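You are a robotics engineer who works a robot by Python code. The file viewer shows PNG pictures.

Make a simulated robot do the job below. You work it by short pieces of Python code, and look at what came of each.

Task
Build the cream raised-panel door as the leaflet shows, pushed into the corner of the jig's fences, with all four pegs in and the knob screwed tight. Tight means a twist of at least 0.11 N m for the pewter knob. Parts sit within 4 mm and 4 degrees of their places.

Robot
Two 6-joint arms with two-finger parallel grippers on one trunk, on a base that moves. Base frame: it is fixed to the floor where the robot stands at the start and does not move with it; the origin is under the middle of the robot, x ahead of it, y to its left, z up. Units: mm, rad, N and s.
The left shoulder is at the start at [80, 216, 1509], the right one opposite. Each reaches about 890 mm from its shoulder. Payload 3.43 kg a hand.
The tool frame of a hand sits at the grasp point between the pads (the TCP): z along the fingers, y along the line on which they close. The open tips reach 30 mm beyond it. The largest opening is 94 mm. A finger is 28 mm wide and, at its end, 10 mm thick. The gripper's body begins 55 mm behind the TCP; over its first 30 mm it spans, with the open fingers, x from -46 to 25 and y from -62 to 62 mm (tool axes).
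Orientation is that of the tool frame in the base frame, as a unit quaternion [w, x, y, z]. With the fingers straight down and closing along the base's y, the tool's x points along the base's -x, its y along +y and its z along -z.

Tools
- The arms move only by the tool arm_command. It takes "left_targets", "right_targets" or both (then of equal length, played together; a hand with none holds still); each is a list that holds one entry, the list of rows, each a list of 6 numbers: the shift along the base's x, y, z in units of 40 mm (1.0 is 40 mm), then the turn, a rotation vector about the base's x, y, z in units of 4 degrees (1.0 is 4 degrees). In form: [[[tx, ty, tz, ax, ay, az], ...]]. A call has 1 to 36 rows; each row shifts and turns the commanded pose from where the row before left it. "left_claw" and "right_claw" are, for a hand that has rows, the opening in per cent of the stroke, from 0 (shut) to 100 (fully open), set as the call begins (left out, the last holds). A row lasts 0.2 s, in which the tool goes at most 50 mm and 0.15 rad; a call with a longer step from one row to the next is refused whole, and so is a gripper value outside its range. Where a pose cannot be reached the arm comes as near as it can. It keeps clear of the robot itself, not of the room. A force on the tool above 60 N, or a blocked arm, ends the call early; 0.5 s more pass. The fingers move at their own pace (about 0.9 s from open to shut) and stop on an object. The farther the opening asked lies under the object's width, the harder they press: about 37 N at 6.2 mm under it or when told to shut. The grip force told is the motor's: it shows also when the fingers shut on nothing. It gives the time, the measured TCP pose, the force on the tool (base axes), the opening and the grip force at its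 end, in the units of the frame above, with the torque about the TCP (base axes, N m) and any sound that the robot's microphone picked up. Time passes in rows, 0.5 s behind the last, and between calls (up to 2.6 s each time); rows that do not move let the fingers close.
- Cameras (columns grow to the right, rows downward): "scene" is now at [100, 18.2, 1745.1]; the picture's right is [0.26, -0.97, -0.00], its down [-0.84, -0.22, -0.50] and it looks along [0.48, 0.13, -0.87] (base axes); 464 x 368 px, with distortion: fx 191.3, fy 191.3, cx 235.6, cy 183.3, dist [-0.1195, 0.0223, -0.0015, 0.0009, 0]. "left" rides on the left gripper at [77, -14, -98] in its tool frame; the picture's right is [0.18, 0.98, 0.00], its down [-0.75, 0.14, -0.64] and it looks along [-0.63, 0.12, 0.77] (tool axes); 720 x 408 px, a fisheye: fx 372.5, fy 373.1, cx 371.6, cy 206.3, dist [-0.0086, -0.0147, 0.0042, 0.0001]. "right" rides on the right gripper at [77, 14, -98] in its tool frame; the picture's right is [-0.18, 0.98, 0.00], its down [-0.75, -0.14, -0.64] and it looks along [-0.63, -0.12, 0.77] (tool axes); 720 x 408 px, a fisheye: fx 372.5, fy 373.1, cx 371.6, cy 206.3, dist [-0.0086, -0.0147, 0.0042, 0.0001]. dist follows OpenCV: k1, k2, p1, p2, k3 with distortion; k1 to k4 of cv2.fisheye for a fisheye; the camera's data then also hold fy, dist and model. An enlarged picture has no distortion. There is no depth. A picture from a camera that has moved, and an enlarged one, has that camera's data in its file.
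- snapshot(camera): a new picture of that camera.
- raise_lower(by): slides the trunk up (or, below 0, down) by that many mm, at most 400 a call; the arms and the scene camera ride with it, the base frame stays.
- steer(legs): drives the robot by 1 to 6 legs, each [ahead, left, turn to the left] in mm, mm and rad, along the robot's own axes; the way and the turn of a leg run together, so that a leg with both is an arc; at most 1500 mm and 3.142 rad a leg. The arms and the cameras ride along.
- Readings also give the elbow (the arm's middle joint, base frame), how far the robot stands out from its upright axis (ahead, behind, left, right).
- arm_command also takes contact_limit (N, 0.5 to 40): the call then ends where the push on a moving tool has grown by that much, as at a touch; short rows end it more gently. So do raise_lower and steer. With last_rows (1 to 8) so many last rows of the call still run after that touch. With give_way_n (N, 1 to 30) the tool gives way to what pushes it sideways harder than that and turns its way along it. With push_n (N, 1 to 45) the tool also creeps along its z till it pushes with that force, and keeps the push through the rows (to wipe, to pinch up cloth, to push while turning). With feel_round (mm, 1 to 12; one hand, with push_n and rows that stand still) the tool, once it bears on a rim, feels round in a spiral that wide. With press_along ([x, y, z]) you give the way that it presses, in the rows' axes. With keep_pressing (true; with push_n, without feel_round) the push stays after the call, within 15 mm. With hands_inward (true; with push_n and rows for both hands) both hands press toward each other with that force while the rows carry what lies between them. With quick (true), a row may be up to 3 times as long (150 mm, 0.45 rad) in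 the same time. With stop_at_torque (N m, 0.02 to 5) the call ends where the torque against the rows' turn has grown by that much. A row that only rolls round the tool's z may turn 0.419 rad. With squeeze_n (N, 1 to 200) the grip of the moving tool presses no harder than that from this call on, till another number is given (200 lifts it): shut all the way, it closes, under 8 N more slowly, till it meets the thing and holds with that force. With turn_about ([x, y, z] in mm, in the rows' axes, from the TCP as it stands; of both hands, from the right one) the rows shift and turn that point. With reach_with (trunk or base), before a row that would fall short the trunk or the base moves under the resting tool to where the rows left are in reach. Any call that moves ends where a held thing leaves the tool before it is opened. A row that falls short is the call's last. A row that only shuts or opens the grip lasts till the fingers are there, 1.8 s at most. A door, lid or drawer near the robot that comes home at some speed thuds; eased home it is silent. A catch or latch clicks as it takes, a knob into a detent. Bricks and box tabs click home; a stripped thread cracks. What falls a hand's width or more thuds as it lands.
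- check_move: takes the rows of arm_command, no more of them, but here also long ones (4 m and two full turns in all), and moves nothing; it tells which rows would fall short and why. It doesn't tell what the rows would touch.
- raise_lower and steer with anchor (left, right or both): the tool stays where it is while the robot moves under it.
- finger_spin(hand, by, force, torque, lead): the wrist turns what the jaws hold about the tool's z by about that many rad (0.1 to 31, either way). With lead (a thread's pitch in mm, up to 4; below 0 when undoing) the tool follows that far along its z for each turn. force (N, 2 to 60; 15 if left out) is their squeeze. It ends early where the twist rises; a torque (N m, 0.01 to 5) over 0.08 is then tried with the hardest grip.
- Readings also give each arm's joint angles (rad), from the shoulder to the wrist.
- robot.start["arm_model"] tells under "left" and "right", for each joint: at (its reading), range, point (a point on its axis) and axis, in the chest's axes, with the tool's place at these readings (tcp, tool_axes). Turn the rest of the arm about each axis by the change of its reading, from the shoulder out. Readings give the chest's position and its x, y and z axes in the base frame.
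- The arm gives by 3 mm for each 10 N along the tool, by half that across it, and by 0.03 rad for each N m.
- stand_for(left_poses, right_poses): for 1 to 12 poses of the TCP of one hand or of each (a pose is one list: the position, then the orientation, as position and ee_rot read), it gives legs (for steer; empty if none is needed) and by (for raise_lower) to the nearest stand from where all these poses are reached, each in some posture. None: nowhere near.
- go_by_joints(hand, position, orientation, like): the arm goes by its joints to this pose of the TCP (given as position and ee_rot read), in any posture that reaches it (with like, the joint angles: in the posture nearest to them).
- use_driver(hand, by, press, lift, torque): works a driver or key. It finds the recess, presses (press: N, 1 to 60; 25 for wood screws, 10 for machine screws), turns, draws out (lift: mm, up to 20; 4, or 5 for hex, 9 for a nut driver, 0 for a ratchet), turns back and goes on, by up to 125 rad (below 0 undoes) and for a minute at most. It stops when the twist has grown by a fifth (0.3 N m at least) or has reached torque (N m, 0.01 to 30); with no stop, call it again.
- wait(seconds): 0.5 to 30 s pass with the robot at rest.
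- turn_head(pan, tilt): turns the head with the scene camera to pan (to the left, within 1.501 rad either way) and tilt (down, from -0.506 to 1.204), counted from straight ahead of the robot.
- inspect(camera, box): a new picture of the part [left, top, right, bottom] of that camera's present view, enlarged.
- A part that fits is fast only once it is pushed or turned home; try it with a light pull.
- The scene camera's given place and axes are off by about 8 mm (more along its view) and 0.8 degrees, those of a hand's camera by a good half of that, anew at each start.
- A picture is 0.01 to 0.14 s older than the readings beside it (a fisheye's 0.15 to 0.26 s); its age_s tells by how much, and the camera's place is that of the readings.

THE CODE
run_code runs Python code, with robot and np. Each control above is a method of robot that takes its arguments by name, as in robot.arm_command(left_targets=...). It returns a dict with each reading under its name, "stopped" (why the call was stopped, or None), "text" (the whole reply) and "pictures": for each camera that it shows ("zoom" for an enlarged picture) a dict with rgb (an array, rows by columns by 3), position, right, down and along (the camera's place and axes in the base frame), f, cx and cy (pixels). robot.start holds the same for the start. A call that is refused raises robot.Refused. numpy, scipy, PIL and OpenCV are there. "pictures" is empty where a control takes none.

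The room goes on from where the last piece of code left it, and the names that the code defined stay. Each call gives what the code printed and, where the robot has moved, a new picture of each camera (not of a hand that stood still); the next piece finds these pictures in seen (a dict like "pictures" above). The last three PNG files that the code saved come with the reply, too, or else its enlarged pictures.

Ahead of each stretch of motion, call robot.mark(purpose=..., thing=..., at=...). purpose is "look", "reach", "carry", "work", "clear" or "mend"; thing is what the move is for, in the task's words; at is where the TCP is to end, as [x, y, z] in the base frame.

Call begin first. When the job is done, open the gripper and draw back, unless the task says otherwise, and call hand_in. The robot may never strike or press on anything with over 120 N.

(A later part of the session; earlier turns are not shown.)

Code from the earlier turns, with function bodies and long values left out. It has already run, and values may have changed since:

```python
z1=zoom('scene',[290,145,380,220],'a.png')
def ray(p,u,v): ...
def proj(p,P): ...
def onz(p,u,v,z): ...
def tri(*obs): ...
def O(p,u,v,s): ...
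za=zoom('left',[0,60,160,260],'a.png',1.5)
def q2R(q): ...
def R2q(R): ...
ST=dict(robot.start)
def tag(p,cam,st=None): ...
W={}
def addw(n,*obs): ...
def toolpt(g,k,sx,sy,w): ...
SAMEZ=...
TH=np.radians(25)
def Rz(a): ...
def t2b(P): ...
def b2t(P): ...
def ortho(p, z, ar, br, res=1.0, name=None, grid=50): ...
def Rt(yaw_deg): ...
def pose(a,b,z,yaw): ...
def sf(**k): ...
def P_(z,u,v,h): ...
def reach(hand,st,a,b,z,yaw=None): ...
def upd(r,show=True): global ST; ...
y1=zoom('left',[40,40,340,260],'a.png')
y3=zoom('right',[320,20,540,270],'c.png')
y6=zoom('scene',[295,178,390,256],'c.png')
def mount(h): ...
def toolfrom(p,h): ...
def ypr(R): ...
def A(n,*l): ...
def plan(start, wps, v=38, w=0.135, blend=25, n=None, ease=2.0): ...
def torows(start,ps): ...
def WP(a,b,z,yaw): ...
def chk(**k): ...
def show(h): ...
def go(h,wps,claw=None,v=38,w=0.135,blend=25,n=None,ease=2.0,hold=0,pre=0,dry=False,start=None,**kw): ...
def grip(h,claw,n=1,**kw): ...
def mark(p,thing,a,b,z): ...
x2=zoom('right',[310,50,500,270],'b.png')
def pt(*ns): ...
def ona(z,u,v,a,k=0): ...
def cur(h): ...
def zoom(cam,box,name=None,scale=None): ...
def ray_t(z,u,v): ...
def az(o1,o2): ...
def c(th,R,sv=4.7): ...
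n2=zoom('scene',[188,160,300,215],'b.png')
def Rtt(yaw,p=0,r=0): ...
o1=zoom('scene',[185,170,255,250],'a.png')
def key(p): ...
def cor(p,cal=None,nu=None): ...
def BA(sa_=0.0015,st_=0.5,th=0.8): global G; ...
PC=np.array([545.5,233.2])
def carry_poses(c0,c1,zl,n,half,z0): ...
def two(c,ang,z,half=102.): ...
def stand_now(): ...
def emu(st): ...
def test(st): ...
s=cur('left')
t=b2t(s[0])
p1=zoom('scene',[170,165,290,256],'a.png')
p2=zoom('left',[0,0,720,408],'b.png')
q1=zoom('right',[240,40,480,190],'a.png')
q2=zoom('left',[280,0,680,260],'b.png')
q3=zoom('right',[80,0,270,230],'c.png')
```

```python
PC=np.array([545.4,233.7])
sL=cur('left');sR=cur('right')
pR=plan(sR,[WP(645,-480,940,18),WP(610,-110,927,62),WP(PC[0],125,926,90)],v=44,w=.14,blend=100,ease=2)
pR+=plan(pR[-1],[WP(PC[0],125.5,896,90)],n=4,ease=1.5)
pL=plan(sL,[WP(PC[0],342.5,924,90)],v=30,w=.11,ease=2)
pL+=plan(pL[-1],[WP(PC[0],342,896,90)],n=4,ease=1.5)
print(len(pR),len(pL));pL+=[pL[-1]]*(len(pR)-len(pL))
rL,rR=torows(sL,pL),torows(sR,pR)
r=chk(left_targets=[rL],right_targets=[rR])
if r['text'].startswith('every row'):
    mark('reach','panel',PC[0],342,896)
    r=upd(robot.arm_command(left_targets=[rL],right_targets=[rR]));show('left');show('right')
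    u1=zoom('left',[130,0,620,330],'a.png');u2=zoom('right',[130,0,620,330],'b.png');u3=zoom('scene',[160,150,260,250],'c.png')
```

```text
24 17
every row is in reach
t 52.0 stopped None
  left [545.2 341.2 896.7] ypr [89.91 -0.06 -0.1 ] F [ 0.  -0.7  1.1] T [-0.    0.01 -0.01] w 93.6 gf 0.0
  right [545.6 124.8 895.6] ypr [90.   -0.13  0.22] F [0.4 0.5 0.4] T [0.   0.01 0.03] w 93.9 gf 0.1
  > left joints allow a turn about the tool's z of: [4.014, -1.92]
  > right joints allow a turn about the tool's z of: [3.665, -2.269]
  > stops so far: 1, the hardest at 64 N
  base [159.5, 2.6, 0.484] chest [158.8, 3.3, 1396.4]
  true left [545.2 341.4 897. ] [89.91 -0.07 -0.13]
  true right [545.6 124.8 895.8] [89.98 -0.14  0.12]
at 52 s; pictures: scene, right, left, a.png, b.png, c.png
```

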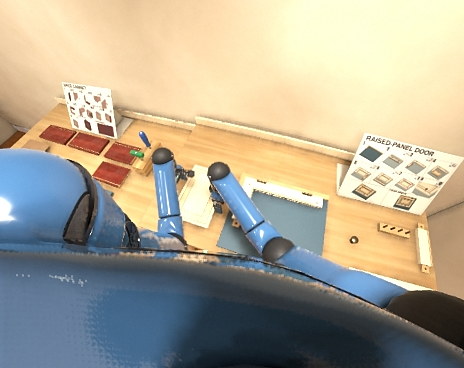

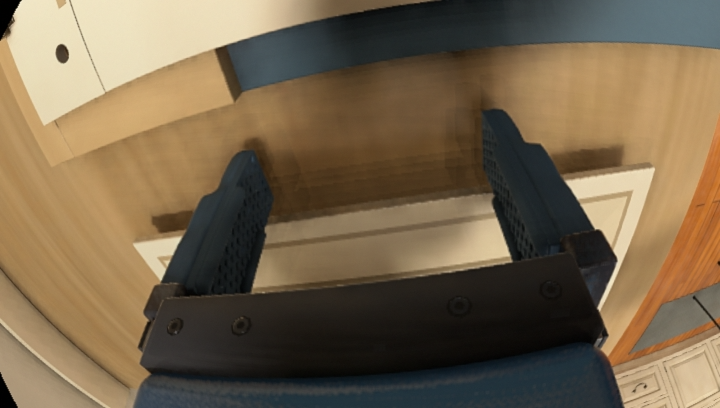

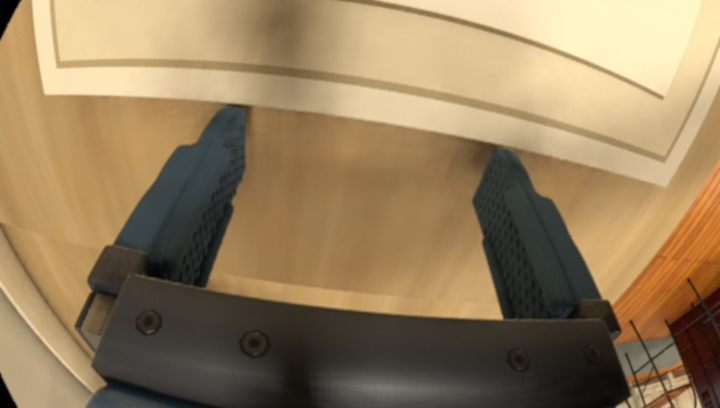

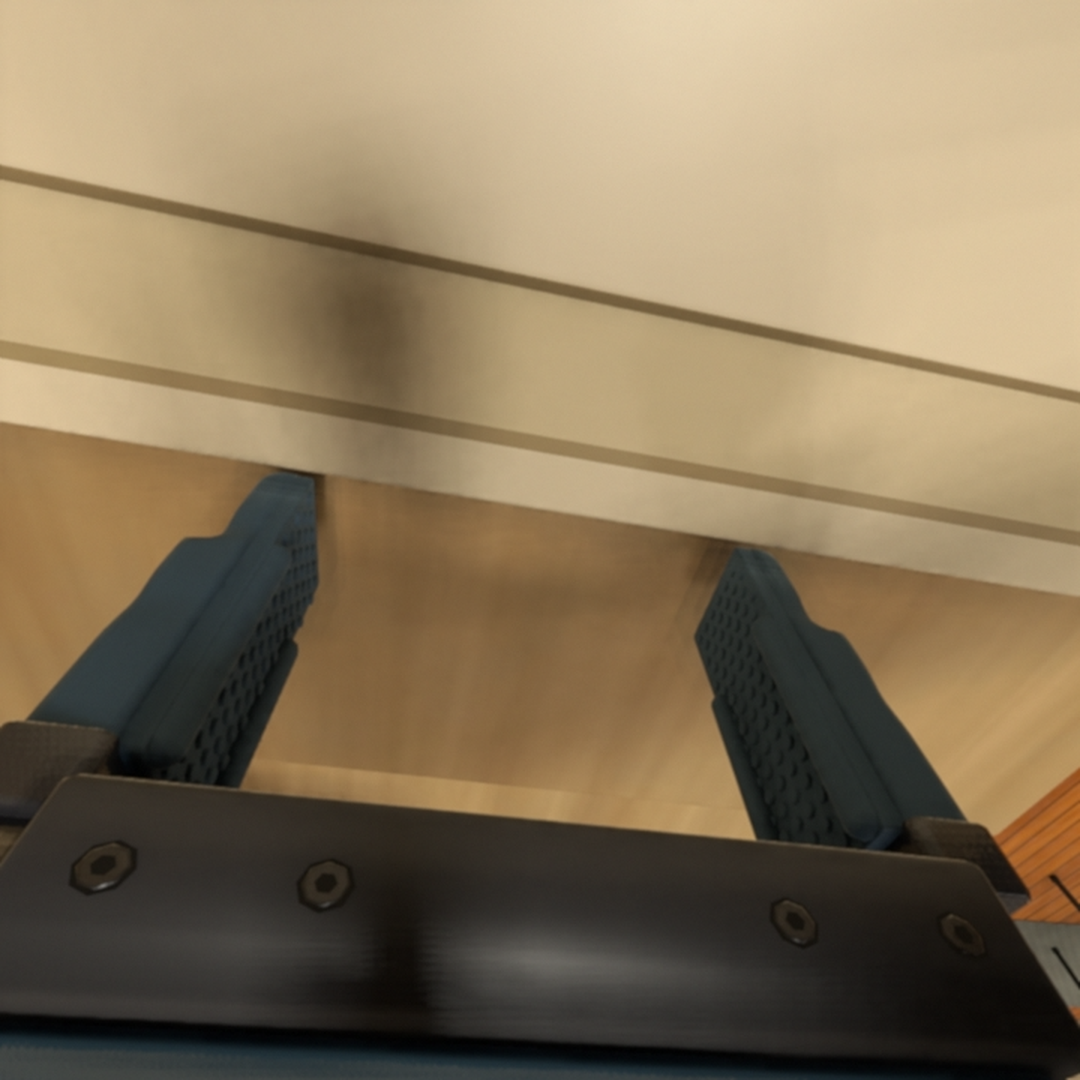

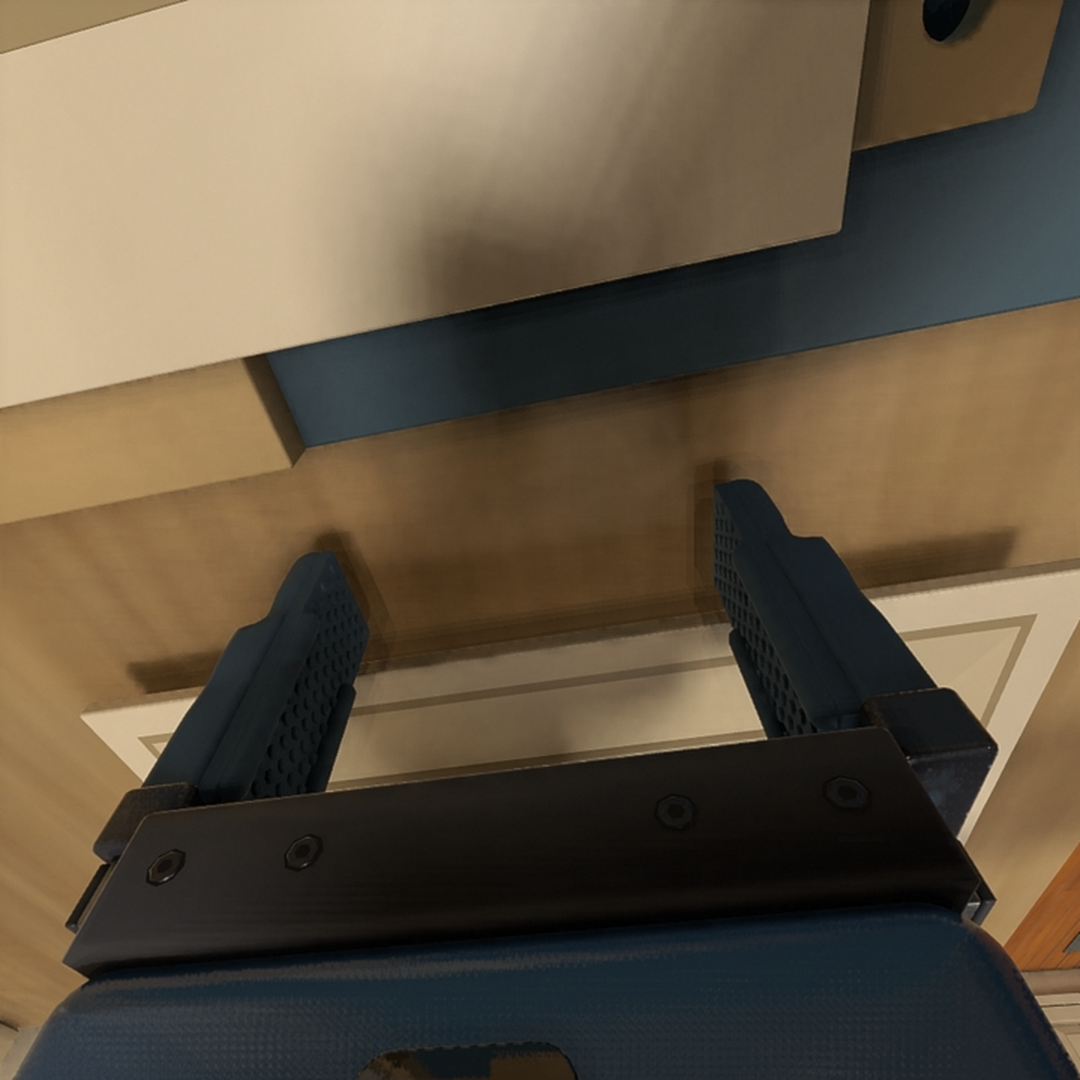

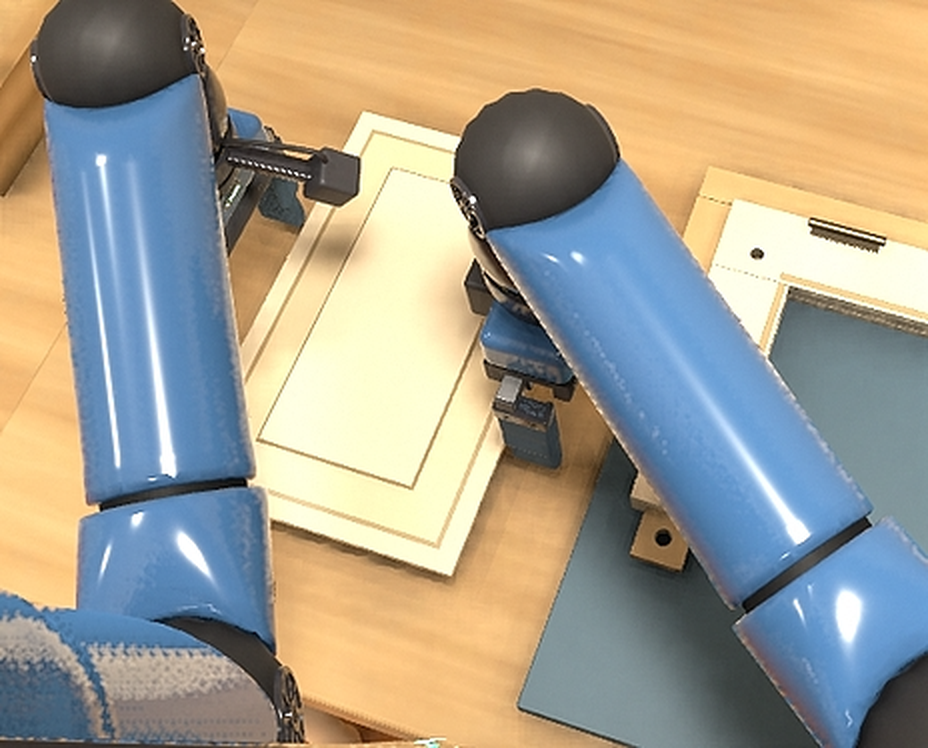

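```python
print([P_(u1,u,v,875.3) for u,v in((0,423),(1079,596))],[P_(u2,u,v,875.3) for u,v in((80,715),(1079,569),(550,645))],P_(u2,840,232,879.2))
mark('work','panel',PC[0],335.5,896)
z6=[0.]*6
rL=[list(np.r_[t2b([0,-2.2,-.5])/40,0,0,0])]*2+[z6]*6
rR=[list(np.r_[t2b([0,2.7,0])/40,0,0,0])]*2+[z6]*6
rL=[[float(x) for x in q] for q in rL];rR=[[float(x) for x in q] for q in rR]
r=upd(robot.arm_command(left_targets=[rL],right_targets=[rR],hands_inward=True,push_n=15));show('left');show('right')
```

```text
[array([646.7, 323. , 875.3]), array([418.8, 322. , 875.3])] [array([684. , 145.4, 875.3]), array([413.3, 144.7, 875.3]), array([542.9, 144.6, 875.3])] [481.4  63.2 879.2]
t 53.8 stopped None
  left [546.3 334.7 896.2] ypr [89.91 -0.89 -0.11] F [-0.8 15.4  0.8] T [ 0.29  0.04 -0.12] w 93.7 gf 0.8
  right [543.7 131.3 896.6] ypr [89.91  0.83  0.02] F [ -1.2 -14.7   2.3] T [-0.26  0.    0.04] w 93.9 gf 0.0
  > left_mean force: [-7.21, 15.34, 0.45]
  > right_mean force: [6.65, -15.93, 3.12]
  > left joints allow a turn about the tool's z of: [4.014, -1.92]
  > right joints allow a turn about the tool's z of: [3.665, -2.269]
  > stops so far: 1, the hardest at 64 N
  base [159.4, 2.6, 0.484] chest [158.1, 2.9, 1396.6]
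  true left [546.3 335.5 895.7] [89.91 -0.92 -0.15]
  true right [544.3 131.3 896.6] [89.94  0.8   0.07]
at 54 s; pictures: scene, right, left
```

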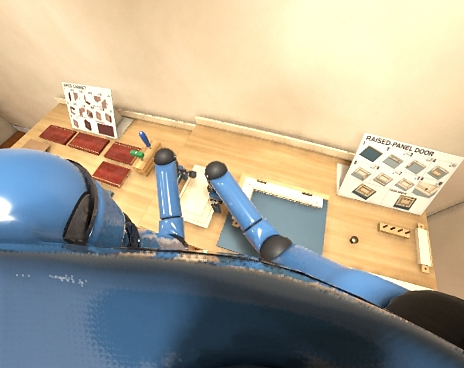

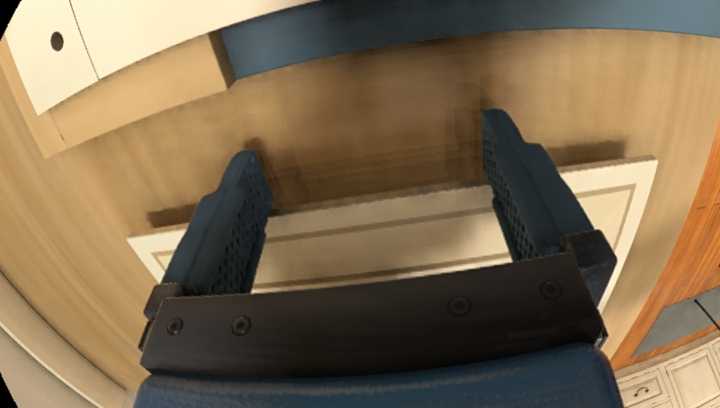

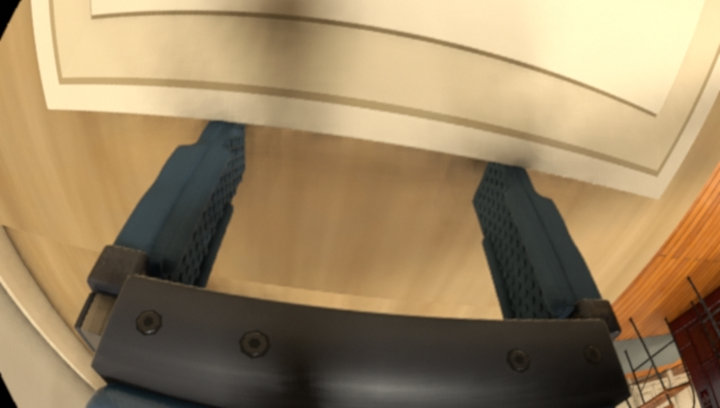

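```python
def mid():
    l,r_=cur('left')[0],cur('right')[0];return (l+r_)/2,[float(x) for x in (l-r_)/2]
M,ta=mid();print(b2t(M))
mark('carry','panel',617,-130,893)
rows=[[0,0,dz/40,0,0,0] for dz in(2.,5.,7.,7.,4.5,1.5)]+[[0.]*6]*2
r=upd(robot.arm_command(left_targets=[rows],right_targets=[rows],hands_inward=True,push_n=15,turn_about=ta));show('left');show('right')
```

```text
[545.31420797 233.39639144 896.14915943]
t 55.6 stopped None
  left [545.6 334.5 921.3] ypr [90.07 -0.89 -0.11] F [-0.  15.3 -2.6] T [ 0.35  0.   -0.1 ] w 93.7 gf 0.4
  right [544.6 130.9 919.9] ypr [90.07  1.05  0.15] F [  0.3 -15.4  -2.1] T [-0.33 -0.02  0.07] w 93.9 gf 0.2
  > left_mean force: [-6.29, 13.53, -2.06]
  > right_mean force: [6.33, -13.29, -2.38]
  > left joints allow a turn about the tool's z of: [4.014, -1.92]
  > right joints allow a turn about the tool's z of: [3.665, -2.269]
  > stops so far: 1, the hardest at 64 N
  base [159.5, 2.6, 0.484] chest [160.1, 4.9, 1397.3]
  true left [545.2 335.  921.3] [90.05 -0.88 -0.12]
  true right [544.8 131.6 919.5] [89.92  0.88  0.16]
at 56 s; pictures: scene, right, left
```

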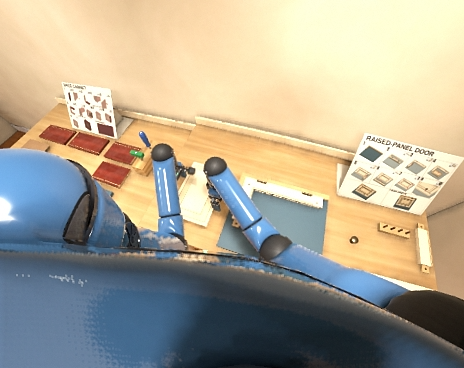

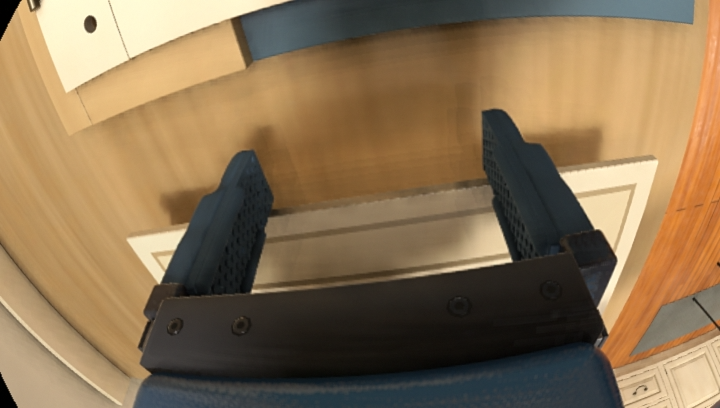

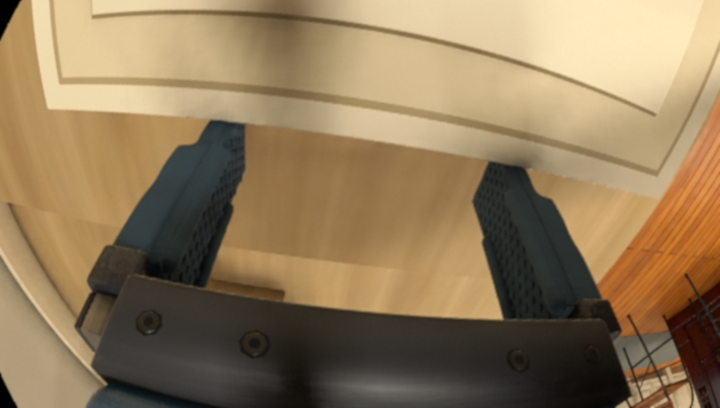

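```python
M,ta=mid();Mt=b2t(M);sL=cur('left');sR=cur('right')
n=22;cs=[]
for i in range(1,n+1):
    u=i/n;e=u*u*(3-2*u);f=np.clip((u-.08)/.92,0,1);f=f*f*(3-2*f)
    cs.append((t2b([Mt[0]+(515-Mt[0])*min(1,1.6*e),Mt[1]+(-131-Mt[1])*e,Mt[2]+3*min(1,u*5)]),Rz(np.radians(-90*f))))
for z_ in(920,912,904,900): cs.append((t2b([515,-131,z_]),cs[-1][1]))
rows=torows((M,np.eye(3)),cs)
print(np.abs(np.array(rows)).max(0))
qL=[(c_+R@(sL[0]-M),R@sL[1]) for c_,R in cs];qR=[(c_+R@(sR[0]-M),R@sR[1]) for c_,R in cs]
print(np.linalg.norm(np.array(torows(sL,qL))[:,:3],axis=1).max()*40,np.linalg.norm(np.array(torows(sR,qR))[:,:3],axis=1).max()*40)
r=chk(left_targets=[torows(sL,qL)],right_targets=[torows(sR,qR)])
```

```text
[0.24868879 0.5956652  0.2        0.         0.         1.66378221]
33.69694512152586 23.170176490226012
every row is in reach
at 56 s; pictures: scene
```

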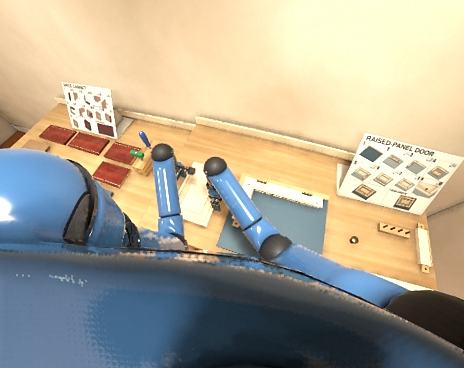

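```python
cs=cs[:n]+[(t2b([515,-131,z_]),cs[n-1][1]) for z_ in(919,912,908)]
rows=torows((M,np.eye(3)),cs)
mark('carry','panel',617,-131,893)
r=upd(robot.arm_command(left_targets=[rows],right_targets=[rows],hands_inward=True,push_n=15,turn_about=ta));show('left');show('right')
u1=zoom('left',[480,0,720,240],'a.png');u2=zoom('right',[500,60,720,300],'b.png');u3=zoom('scene',[215,165,335,265],'c.png')
```

```text
t 60.0 stopped stopped in row 20 (left hand): the arm was blocked (forearm on the other arm); the commanded pose is now the measured one
  left [576.9 -95.8 924. ] ypr [8.97 0.19 0.54] F [-0.2 -0.1  0.7] T [ 0.03 -0.01  0.03] w 93.6 gf 0.1
  right [442.5 -94.9 925.7] ypr [8.25 0.15 0.29] F [ 0.1 -0.8 -0.6] T [ 0.01  0.04 -0.01] w 93.9 gf 0.1
  > left joints allow a turn about the tool's z of: [3.665, -2.094]
  > right joints allow a turn about the tool's z of: [0.698, -3.491]
  > the left forearm leant on something, up to 58 N
  > hardest press of base, trunk or arm so far: 58 N
  > stops so far: 2, the hardest at 64 N
  > stopped in row 20 (left hand): the arm was blocked (forearm on the other arm); the commanded pose is now the measured one
  base [159.4, 2.7, 0.484] chest [159.7, 4.7, 1397.3]
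  true left [576.2 -96.1 923.5] [8.98 0.19 0.54]
  true right [443.4 -94.2 926.6] [8.3  0.02 0.27]
at 60 s; hardest press of base, trunk or arm so far: 58 N; pictures: scene, right, left, a.png, b.png, c.png
```

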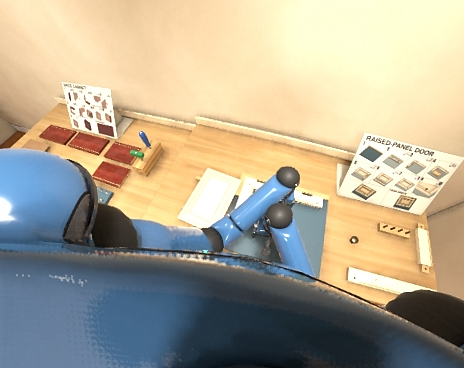

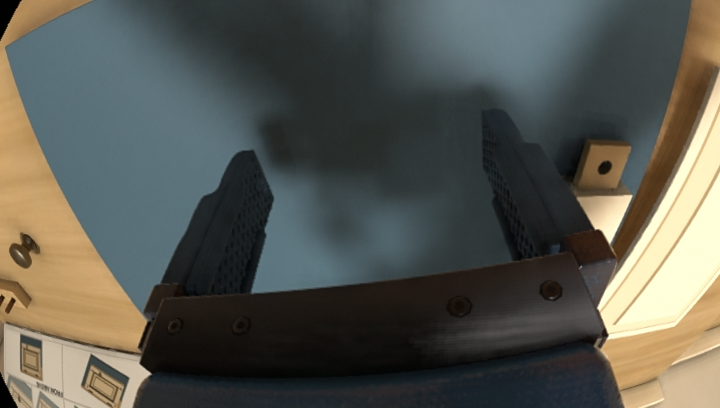

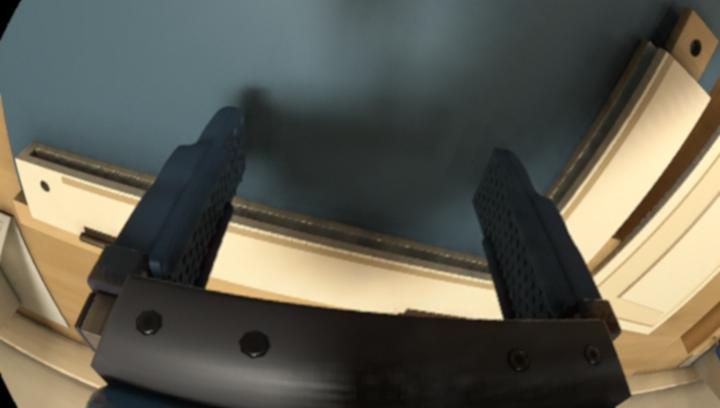

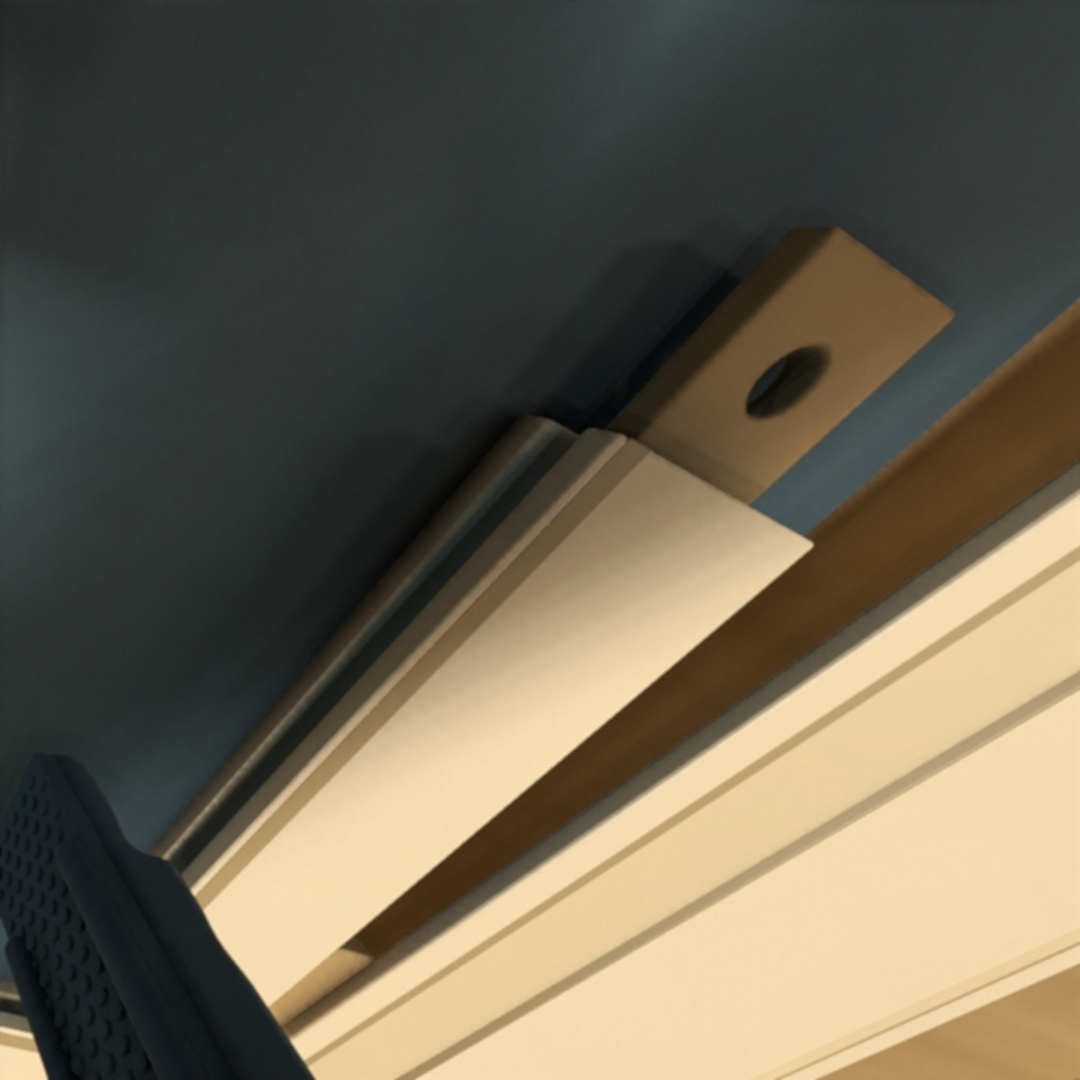

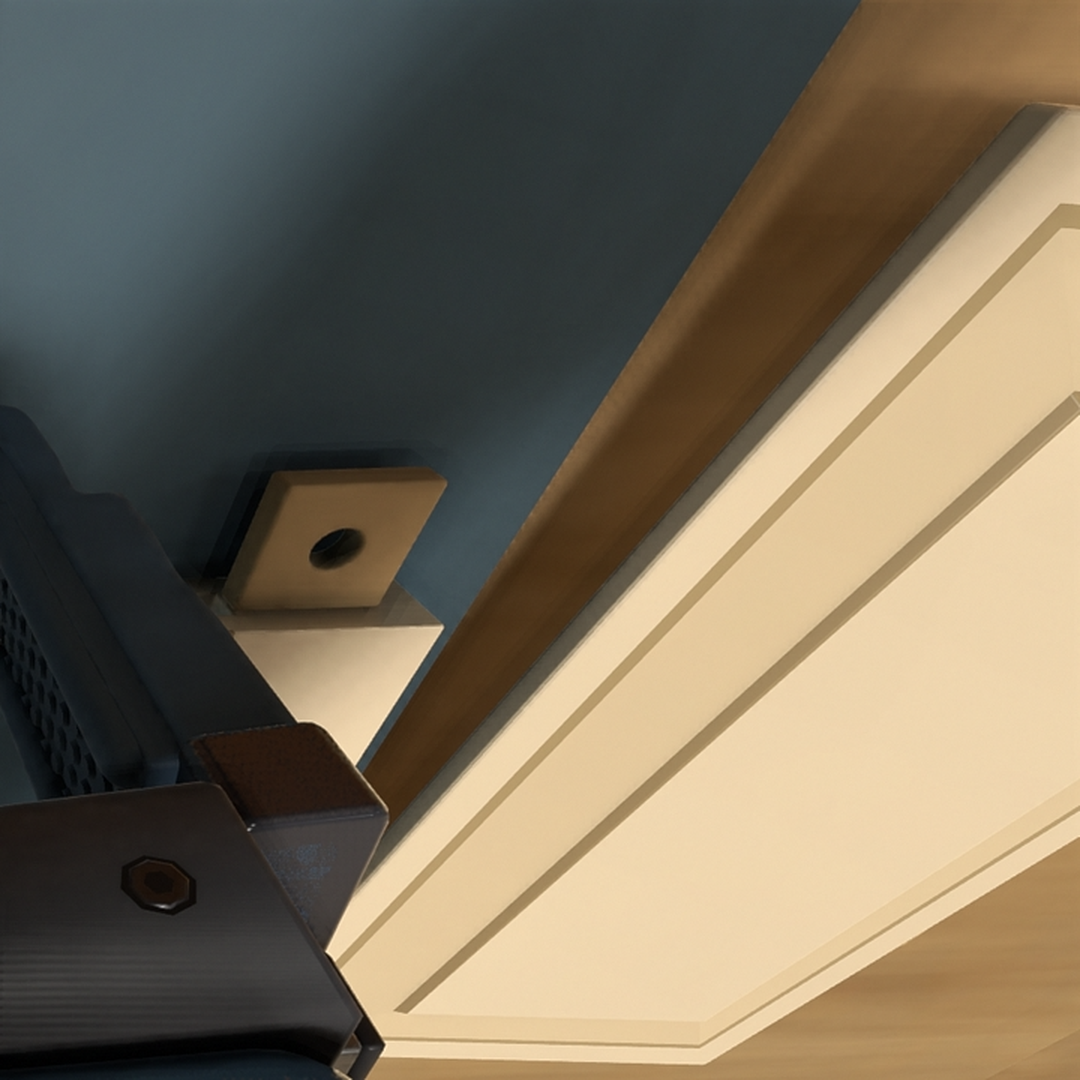

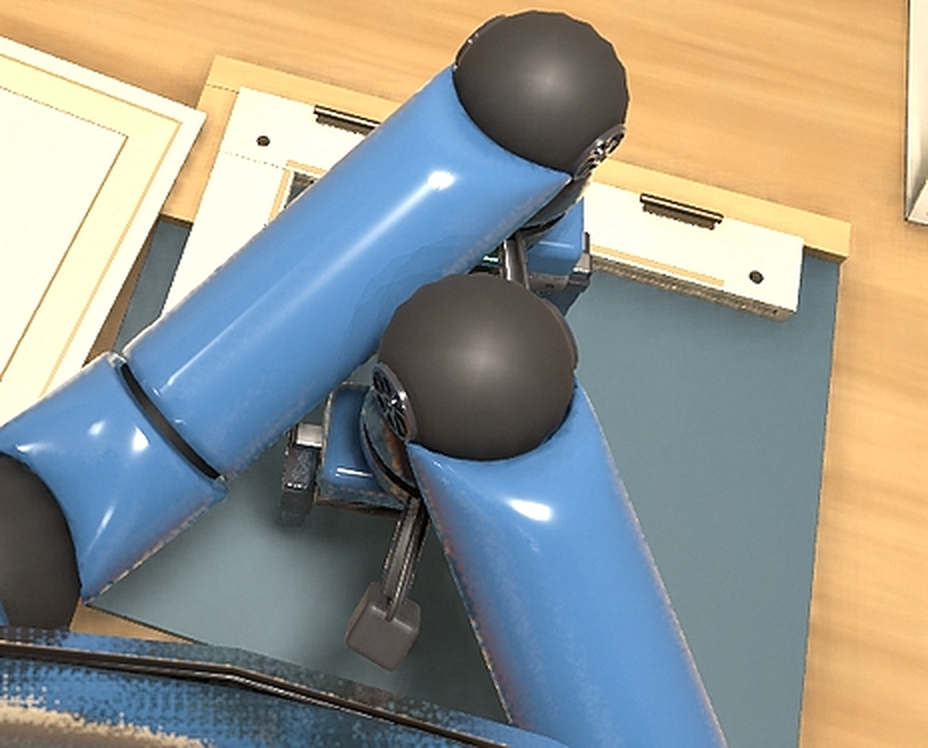

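```python
print(ST['text'])
v1=zoom('scene',[168,158,258,240],'a.png')
v2=zoom('scene',[215,165,255,200],'b.png')
v3=zoom('left',[540,180,720,370],'c.png')
```

```text
t: 60.0
left_position: [563.3, 157.0, 924.0]
left_ee_rot: [-0.003, -0.292, 0.956, 0.004]
left_force: [-0.1, -0.2, 0.7]
left_ft_torque: [0.03, 0.0, 0.03]
left_grip_width: 93.6
left_finger_force: 0.1
left_joint angles: [-0.654, 0.262, 0.0, 1.649, -0.003, -1.92, 0.766]
left_elbow: [257.4, 209.5, 1055.6]
right_position: [441.2, 101.0, 925.7]
right_ee_rot: [-0.002, -0.286, 0.958, 0.002]
right_force: [0.4, -0.7, -0.6]
right_ft_torque: [-0.01, 0.04, -0.01]
right_grip_width: 93.9
right_finger_force: 0.1
right_joint angles: [-0.667, -0.182, 0.0, 2.176, 0.005, -1.993, 0.567]
right_elbow: [317.4, -179.0, 1032.5]
left joints allow a turn about the tool's z of: [3.665, -2.094]
right joints allow a turn about the tool's z of: [0.698, -3.491]
the left forearm leant on something, up to 58 N
trunk travel left (down, up): [-729.0, 111.0]
robot x, y, heading: [159.4, 2.7, 0.484]
stands out: [484.0, 395.0, 355.0, 369.0]
chest position: [159.7, 4.7, 1397.3]
chest axes: [[0.887, 0.4617, -0.0001], [-0.4617, 0.887, -0.0003], [0.0, 0.0003, 1.0]]
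head pan, tilt: [0.258, 1.045]
hardest press of base, trunk or arm so far: 58 N
stops so far: 2, the hardest at 64 N
stopped in row 20 (left hand): the arm was blocked (forearm on the other arm); the commanded pose is now the measured one
at 60 s; hardest press of base, trunk or arm so far: 58 N; pictures: a.png, b.png, c.png
```

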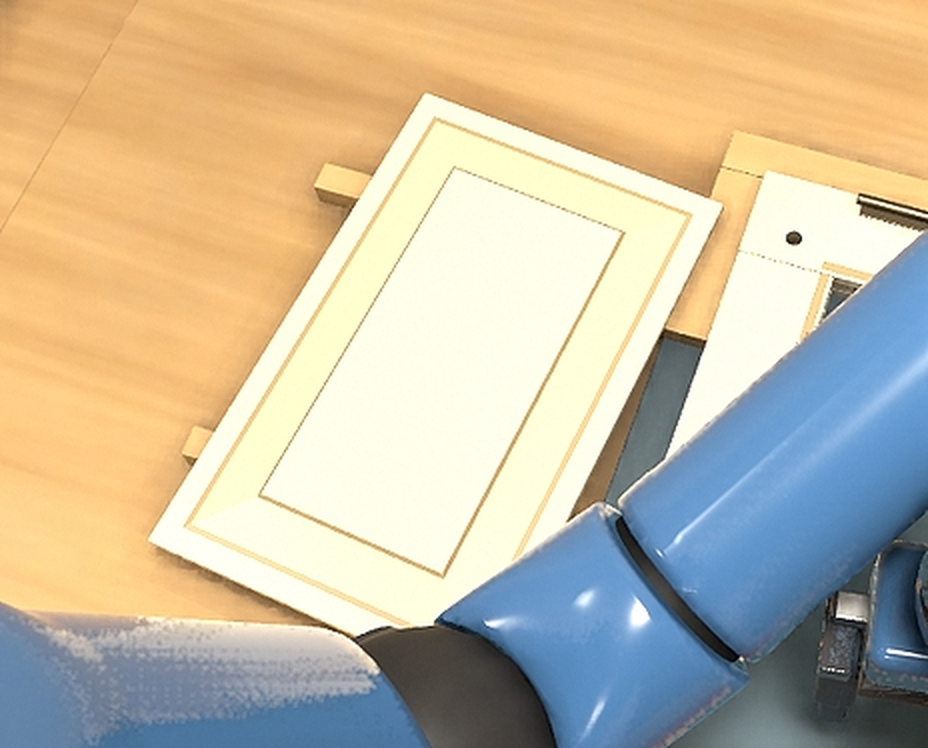

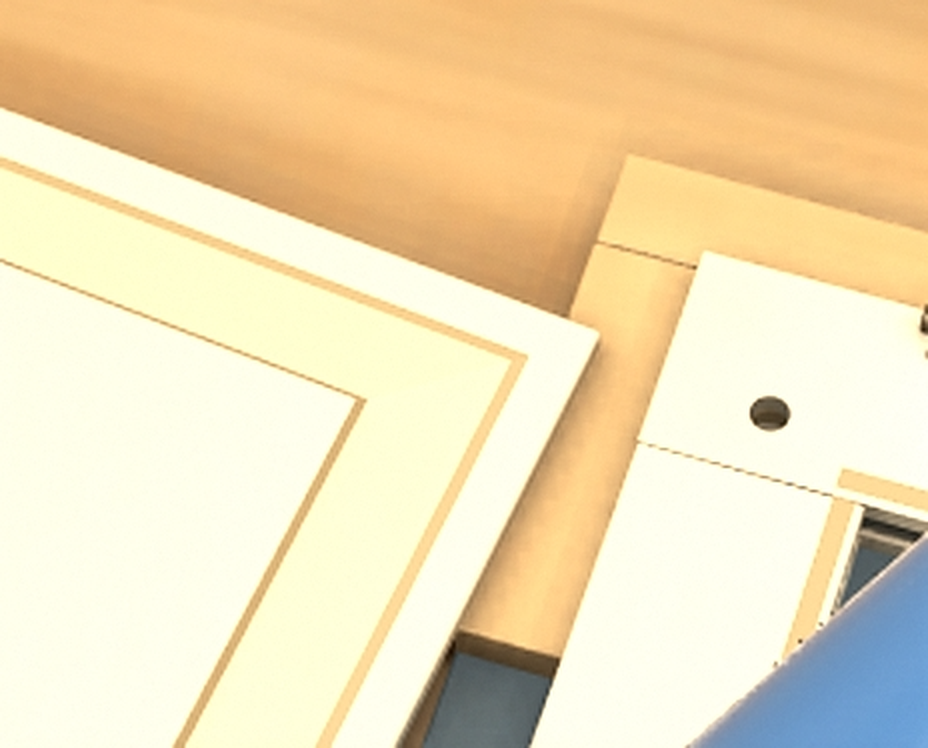

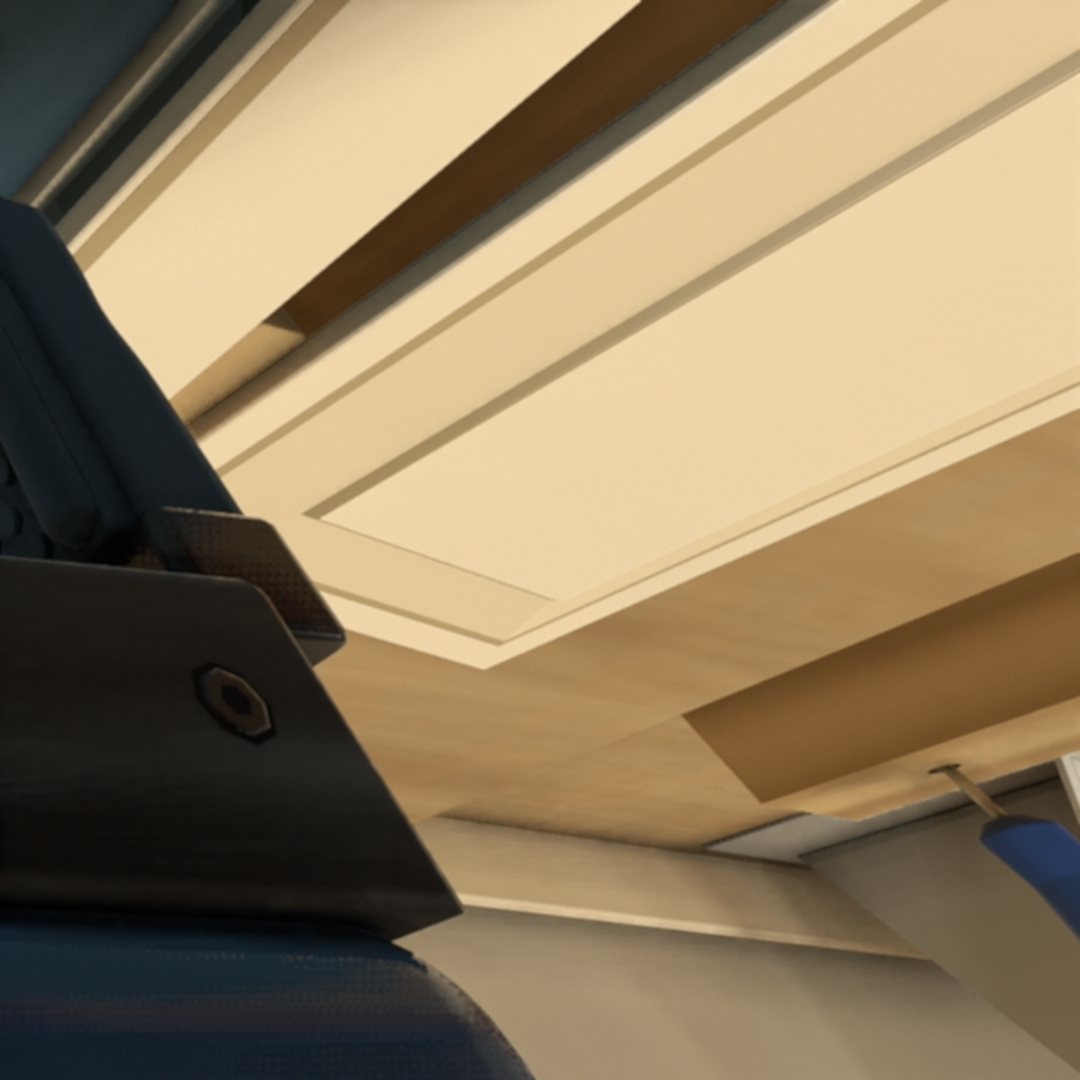

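```python
def TR(*l):
    P,e=tri(*[(cor(z),)+O(z,u,v,z.get('s',2 if z['cam']=='scene' else 1.5))[1:] for z,u,v in l]);return b2t(P).round(1),e
print('farL',TR((v1,425,93),(v3,486,668),(u2,706,1064)))
print('field farR',TR((v1,622,233),(v3,318,518),(u2,408,1012)))
print('field farL',TR((v1,455,168),(v3,555,600),(u2,698,1022)))
print('field nearR',TR((v1,443,572),(u2,1079,409)))
for zz in(875.3,878): print(zz,[P_(v1,u,v,zz) for u,v in((425,93),(724,204),(149,539))],P_(u2,1063,107,zz))
print('batten',[P_(v1,u,v,862.5) for u,v in((326,163),(314,187),(194,426),(182,449))])
print('frame',P_(v1,794,238,879.2),P_(u3,756,276,879.2),TR((u1,788,381),(u2,337,548)))
```

```text
farL (array([681.6, 252.7, 878.8]), [0.4, 1.0, 1.2])
field farR (array([628.5, 122. , 886. ]), [0.7, 1.1, 1.2])
field farL (array([639.6, 217.4, 885. ]), [1.1, 1.0, 1.4])
field nearR (array([434.6, 142.5, 886.6]), [0.7, 0.7])
875.3 [array([683.2, 254.2, 875.3]), array([665.8,  79.3, 875.3]), array([409.5, 282.9, 875.3])] [392.3 113.8 875.3]
878 [array([681.6, 253.1, 878. ]), array([664.3,  78.8, 878. ]), array([408.9, 281.8, 878. ])] [391.7 110.2 878. ]
batten [array([632.4, 292.9, 862.5]), array([616.6, 292.9, 862.5]), array([471.9, 293.4, 862.5]), array([459.1, 293.7, 862.5])]
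frame [655.2  38.6 879.2] [ 655.8 -271.7  879.2] (array([465. ,  38.1, 875.5]), [1.0, 1.0])
at 60 s; hardest press of base, trunk or arm so far: 58 N; pictures: none, as the robot has not moved
```

```python
PC=np.array([536.9,180.6]);PY=-6.0;TILT=4.0
def ends(c,ang,z,half,tilt=TILT):
    d=Rz(np.radians(ang))@[half,0,0];C=np.array([c[0],c[1],z])
    # pitch<0 points the fingers toward +a (of the yawed frame)
    return (t2b(C-d),Rtt(ang,-tilt)),(t2b(C+d),Rtt(ang,tilt))
l,r_=ends(PC,PY,891,153);print(b2t(l[1][:,2]),b2t(r_[1][:,2]))
sL=cur('left');sR=cur('right')
def test(st,dzt=25):
    E0=emu(st);E=lambda q:(E0(q)[0]-[0,0,dzt],E0(q)[1])
    a,b=ends(PC,PY,926+dzt,162)
    qL=[WP(580,30,924,5),E(a)];qR=[WP(443,-100,924,8),E(b)]
    print(st,b2t(qL[-1][0]).round(0),b2t(qR[-1][0]).round(0))
    seq=[(PC,PY,891,162),(PC,PY,891,149),(PC,PY,921,149)]
    for u in np.linspace(0,1,9)[1:]: seq.append((PC+(np.array([545,-161])-PC)*u,PY-84*np.clip((u-.3)/.7,0,1),921,149))
    seq.append(([545,-161],-90,890,149))
    for s_ in seq:
        a,b=ends(*s_);qL.append(E(a));qR.append(E(b))
    chk(left_targets=[torows(sL,qL)],right_targets=[torows(sR,qR)])
for st in((140,60,5),(140,50,3),(130,60,3),(145,30,3),(120,70,3)): test(st)
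```

```text
[ 0.06937434 -0.00729154 -0.99756405] [-0.06937434  0.00729154 -0.99756405]
(140, 60, 5) [387.  63. 926.] [707.  17. 926.]
every row is in reach
(140, 50, 3) [382.  82. 926.] [704.  46. 926.]
every row is in reach
(130, 60, 3) [392.  71. 926.] [714.  36. 926.]
every row is in reach
(145, 30, 3) [377. 102. 926.] [699.  66. 926.]
every row is in reach
(120, 70, 3) [402.  61. 926.] [724.  26. 926.]
every row is in reach
at 60 s; hardest press of base, trunk or arm so far: 58 N; pictures: scene
```

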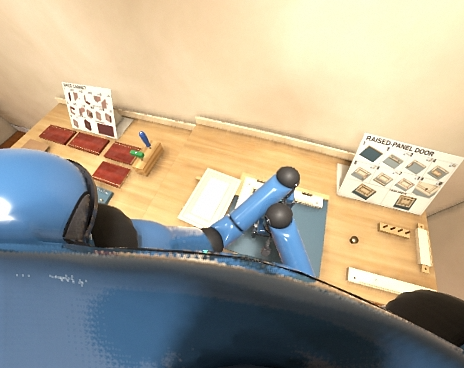

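```python
E=emu((140,50,3));a,b=ends(PC,PY,924,163)
sL=cur('left');sR=cur('right')
pL=plan(sL,[WP(585,-20,924,6),WP(500,75,924,0),E(a)],v=32,blend=60,ease=2)
pR=[sR]*6+plan(sR,[WP(600,-90,924,0),E(b)],v=34,blend=60,ease=2)
pL+=[pL[-1]]*(len(pR)-len(pL))
print([(b2t(p[0])[:2].round(0).tolist(),b2t(q[0])[:2].round(0).tolist()) for p,q in zip(pL,pR)])
rL,rR=torows(sL,pL),torows(sR,pR)
r=chk(left_targets=[rL],right_targets=[rR])
```

```text
[([577.0, -89.0], [443.0, -94.0]), ([580.0, -67.0], [443.0, -94.0]), ([581.0, -42.0], [443.0, -94.0]), ([574.0, -18.0], [443.0, -94.0]), ([559.0, 8.0], [443.0, -94.0]), ([538.0, 32.0], [443.0, -94.0]), ([517.0, 51.0], [452.0, -94.0]), ([494.0, 65.0], [476.0, -93.0]), ([468.0, 74.0], [509.0, -92.0]), ([440.0, 78.0], [542.0, -92.0]), ([410.0, 80.0], [573.0, -87.0]), ([388.0, 81.0], [600.0, -75.0]), ([381.0, 82.0], [624.0, -57.0]), ([381.0, 82.0], [645.0, -32.0]), ([381.0, 82.0], [665.0, -6.0]), ([381.0, 82.0], [685.0, 20.0]), ([381.0, 82.0], [700.0, 40.0]), ([381.0, 82.0], [705.0, 46.0])]
every row is in reach
at 60 s; hardest press of base, trunk or arm so far: 58 N; pictures: scene
```

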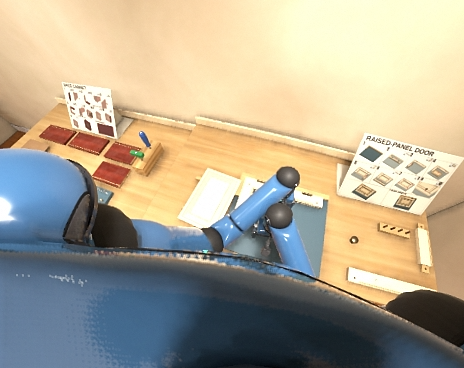

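```python
mark('mend','panel',384,197,891)
r=upd(robot.arm_command(left_targets=[rL],right_targets=[rR]))
if not r['stopped']:
    r=upd(robot.raise_lower(by=25),False)
    p0,h0=stand_now();d=Rz(-h0)@(t2b([140,50,0])-p0);print(d)
    r=upd(robot.steer(legs=[[float(d[0]),float(d[1]),0.0]]));show('left');show('right')
    print(b2t(stand_now()[0]),np.degrees(stand_now()[1]-TH))
    u1=zoom('left',[100,0,640,330],'a.png');u2=zoom('right',[100,0,640,330],'b.png');u3=zoom('scene',[170,140,290,256],'c.png')
```

```text
t 64.1 stopped None
  left [381.6  80.8 924.1] ypr [-6.22 -4.03 -0.2 ] F [-0.   0.7  0.4] T [ 0.04  0.01 -0.01] w 93.6 gf 0.1
  right [704.3  45.3 922.9] ypr [-6.    3.94  0.08] F [-0.7 -0.3  0.4] T [0.03 0.03 0.04] w 93.9 gf 0.0
  > left joints allow a turn about the tool's z of: [3.316, -2.618]
  > right joints allow a turn about the tool's z of: [2.269, -3.665]
  > the left forearm leant on something, up to 7 N
  > hardest press of base, trunk or arm so far: 58 N
  > stops so far: 2, the hardest at 64 N
  base [159.5, 2.6, 0.484] chest [158.2, 3.9, 1397.2]
[ -0.16632764 115.189981     0.        ]
t 67.0 stopped None
  left [375.8 198.9 948.5] ypr [-6.22 -4.01 -0.32] F [ 0.4  0.1 -0.3] T [-0.   -0.01  0.01] w 93.6 gf 0.1
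  right [699.6 163.  947.4] ypr [-6.    3.96 -0.04] F [-0.1  0.6 -1.4] T [-0.03  0.04 -0.01] w 93.9 gf 0.2
  > hardest press of base, trunk or arm so far: 58 N
  > stops so far: 2, the hardest at 64 N
  base [106.7, 105.5, 0.479] chest [104.3, 109.0, 1421.7]
  true left [375.3 198.8 948.1] [-6.2 -4.  -0.3]
  true right [700.4 163.1 947.9] [-6.05  3.88 -0.02]
[141.28926749  50.522103     0.        ] 2.4446783867664315
at 67 s; hardest press of base, trunk or arm so far: 58 N; pictures: scene, right, left, a.png, b.png, c.png
```

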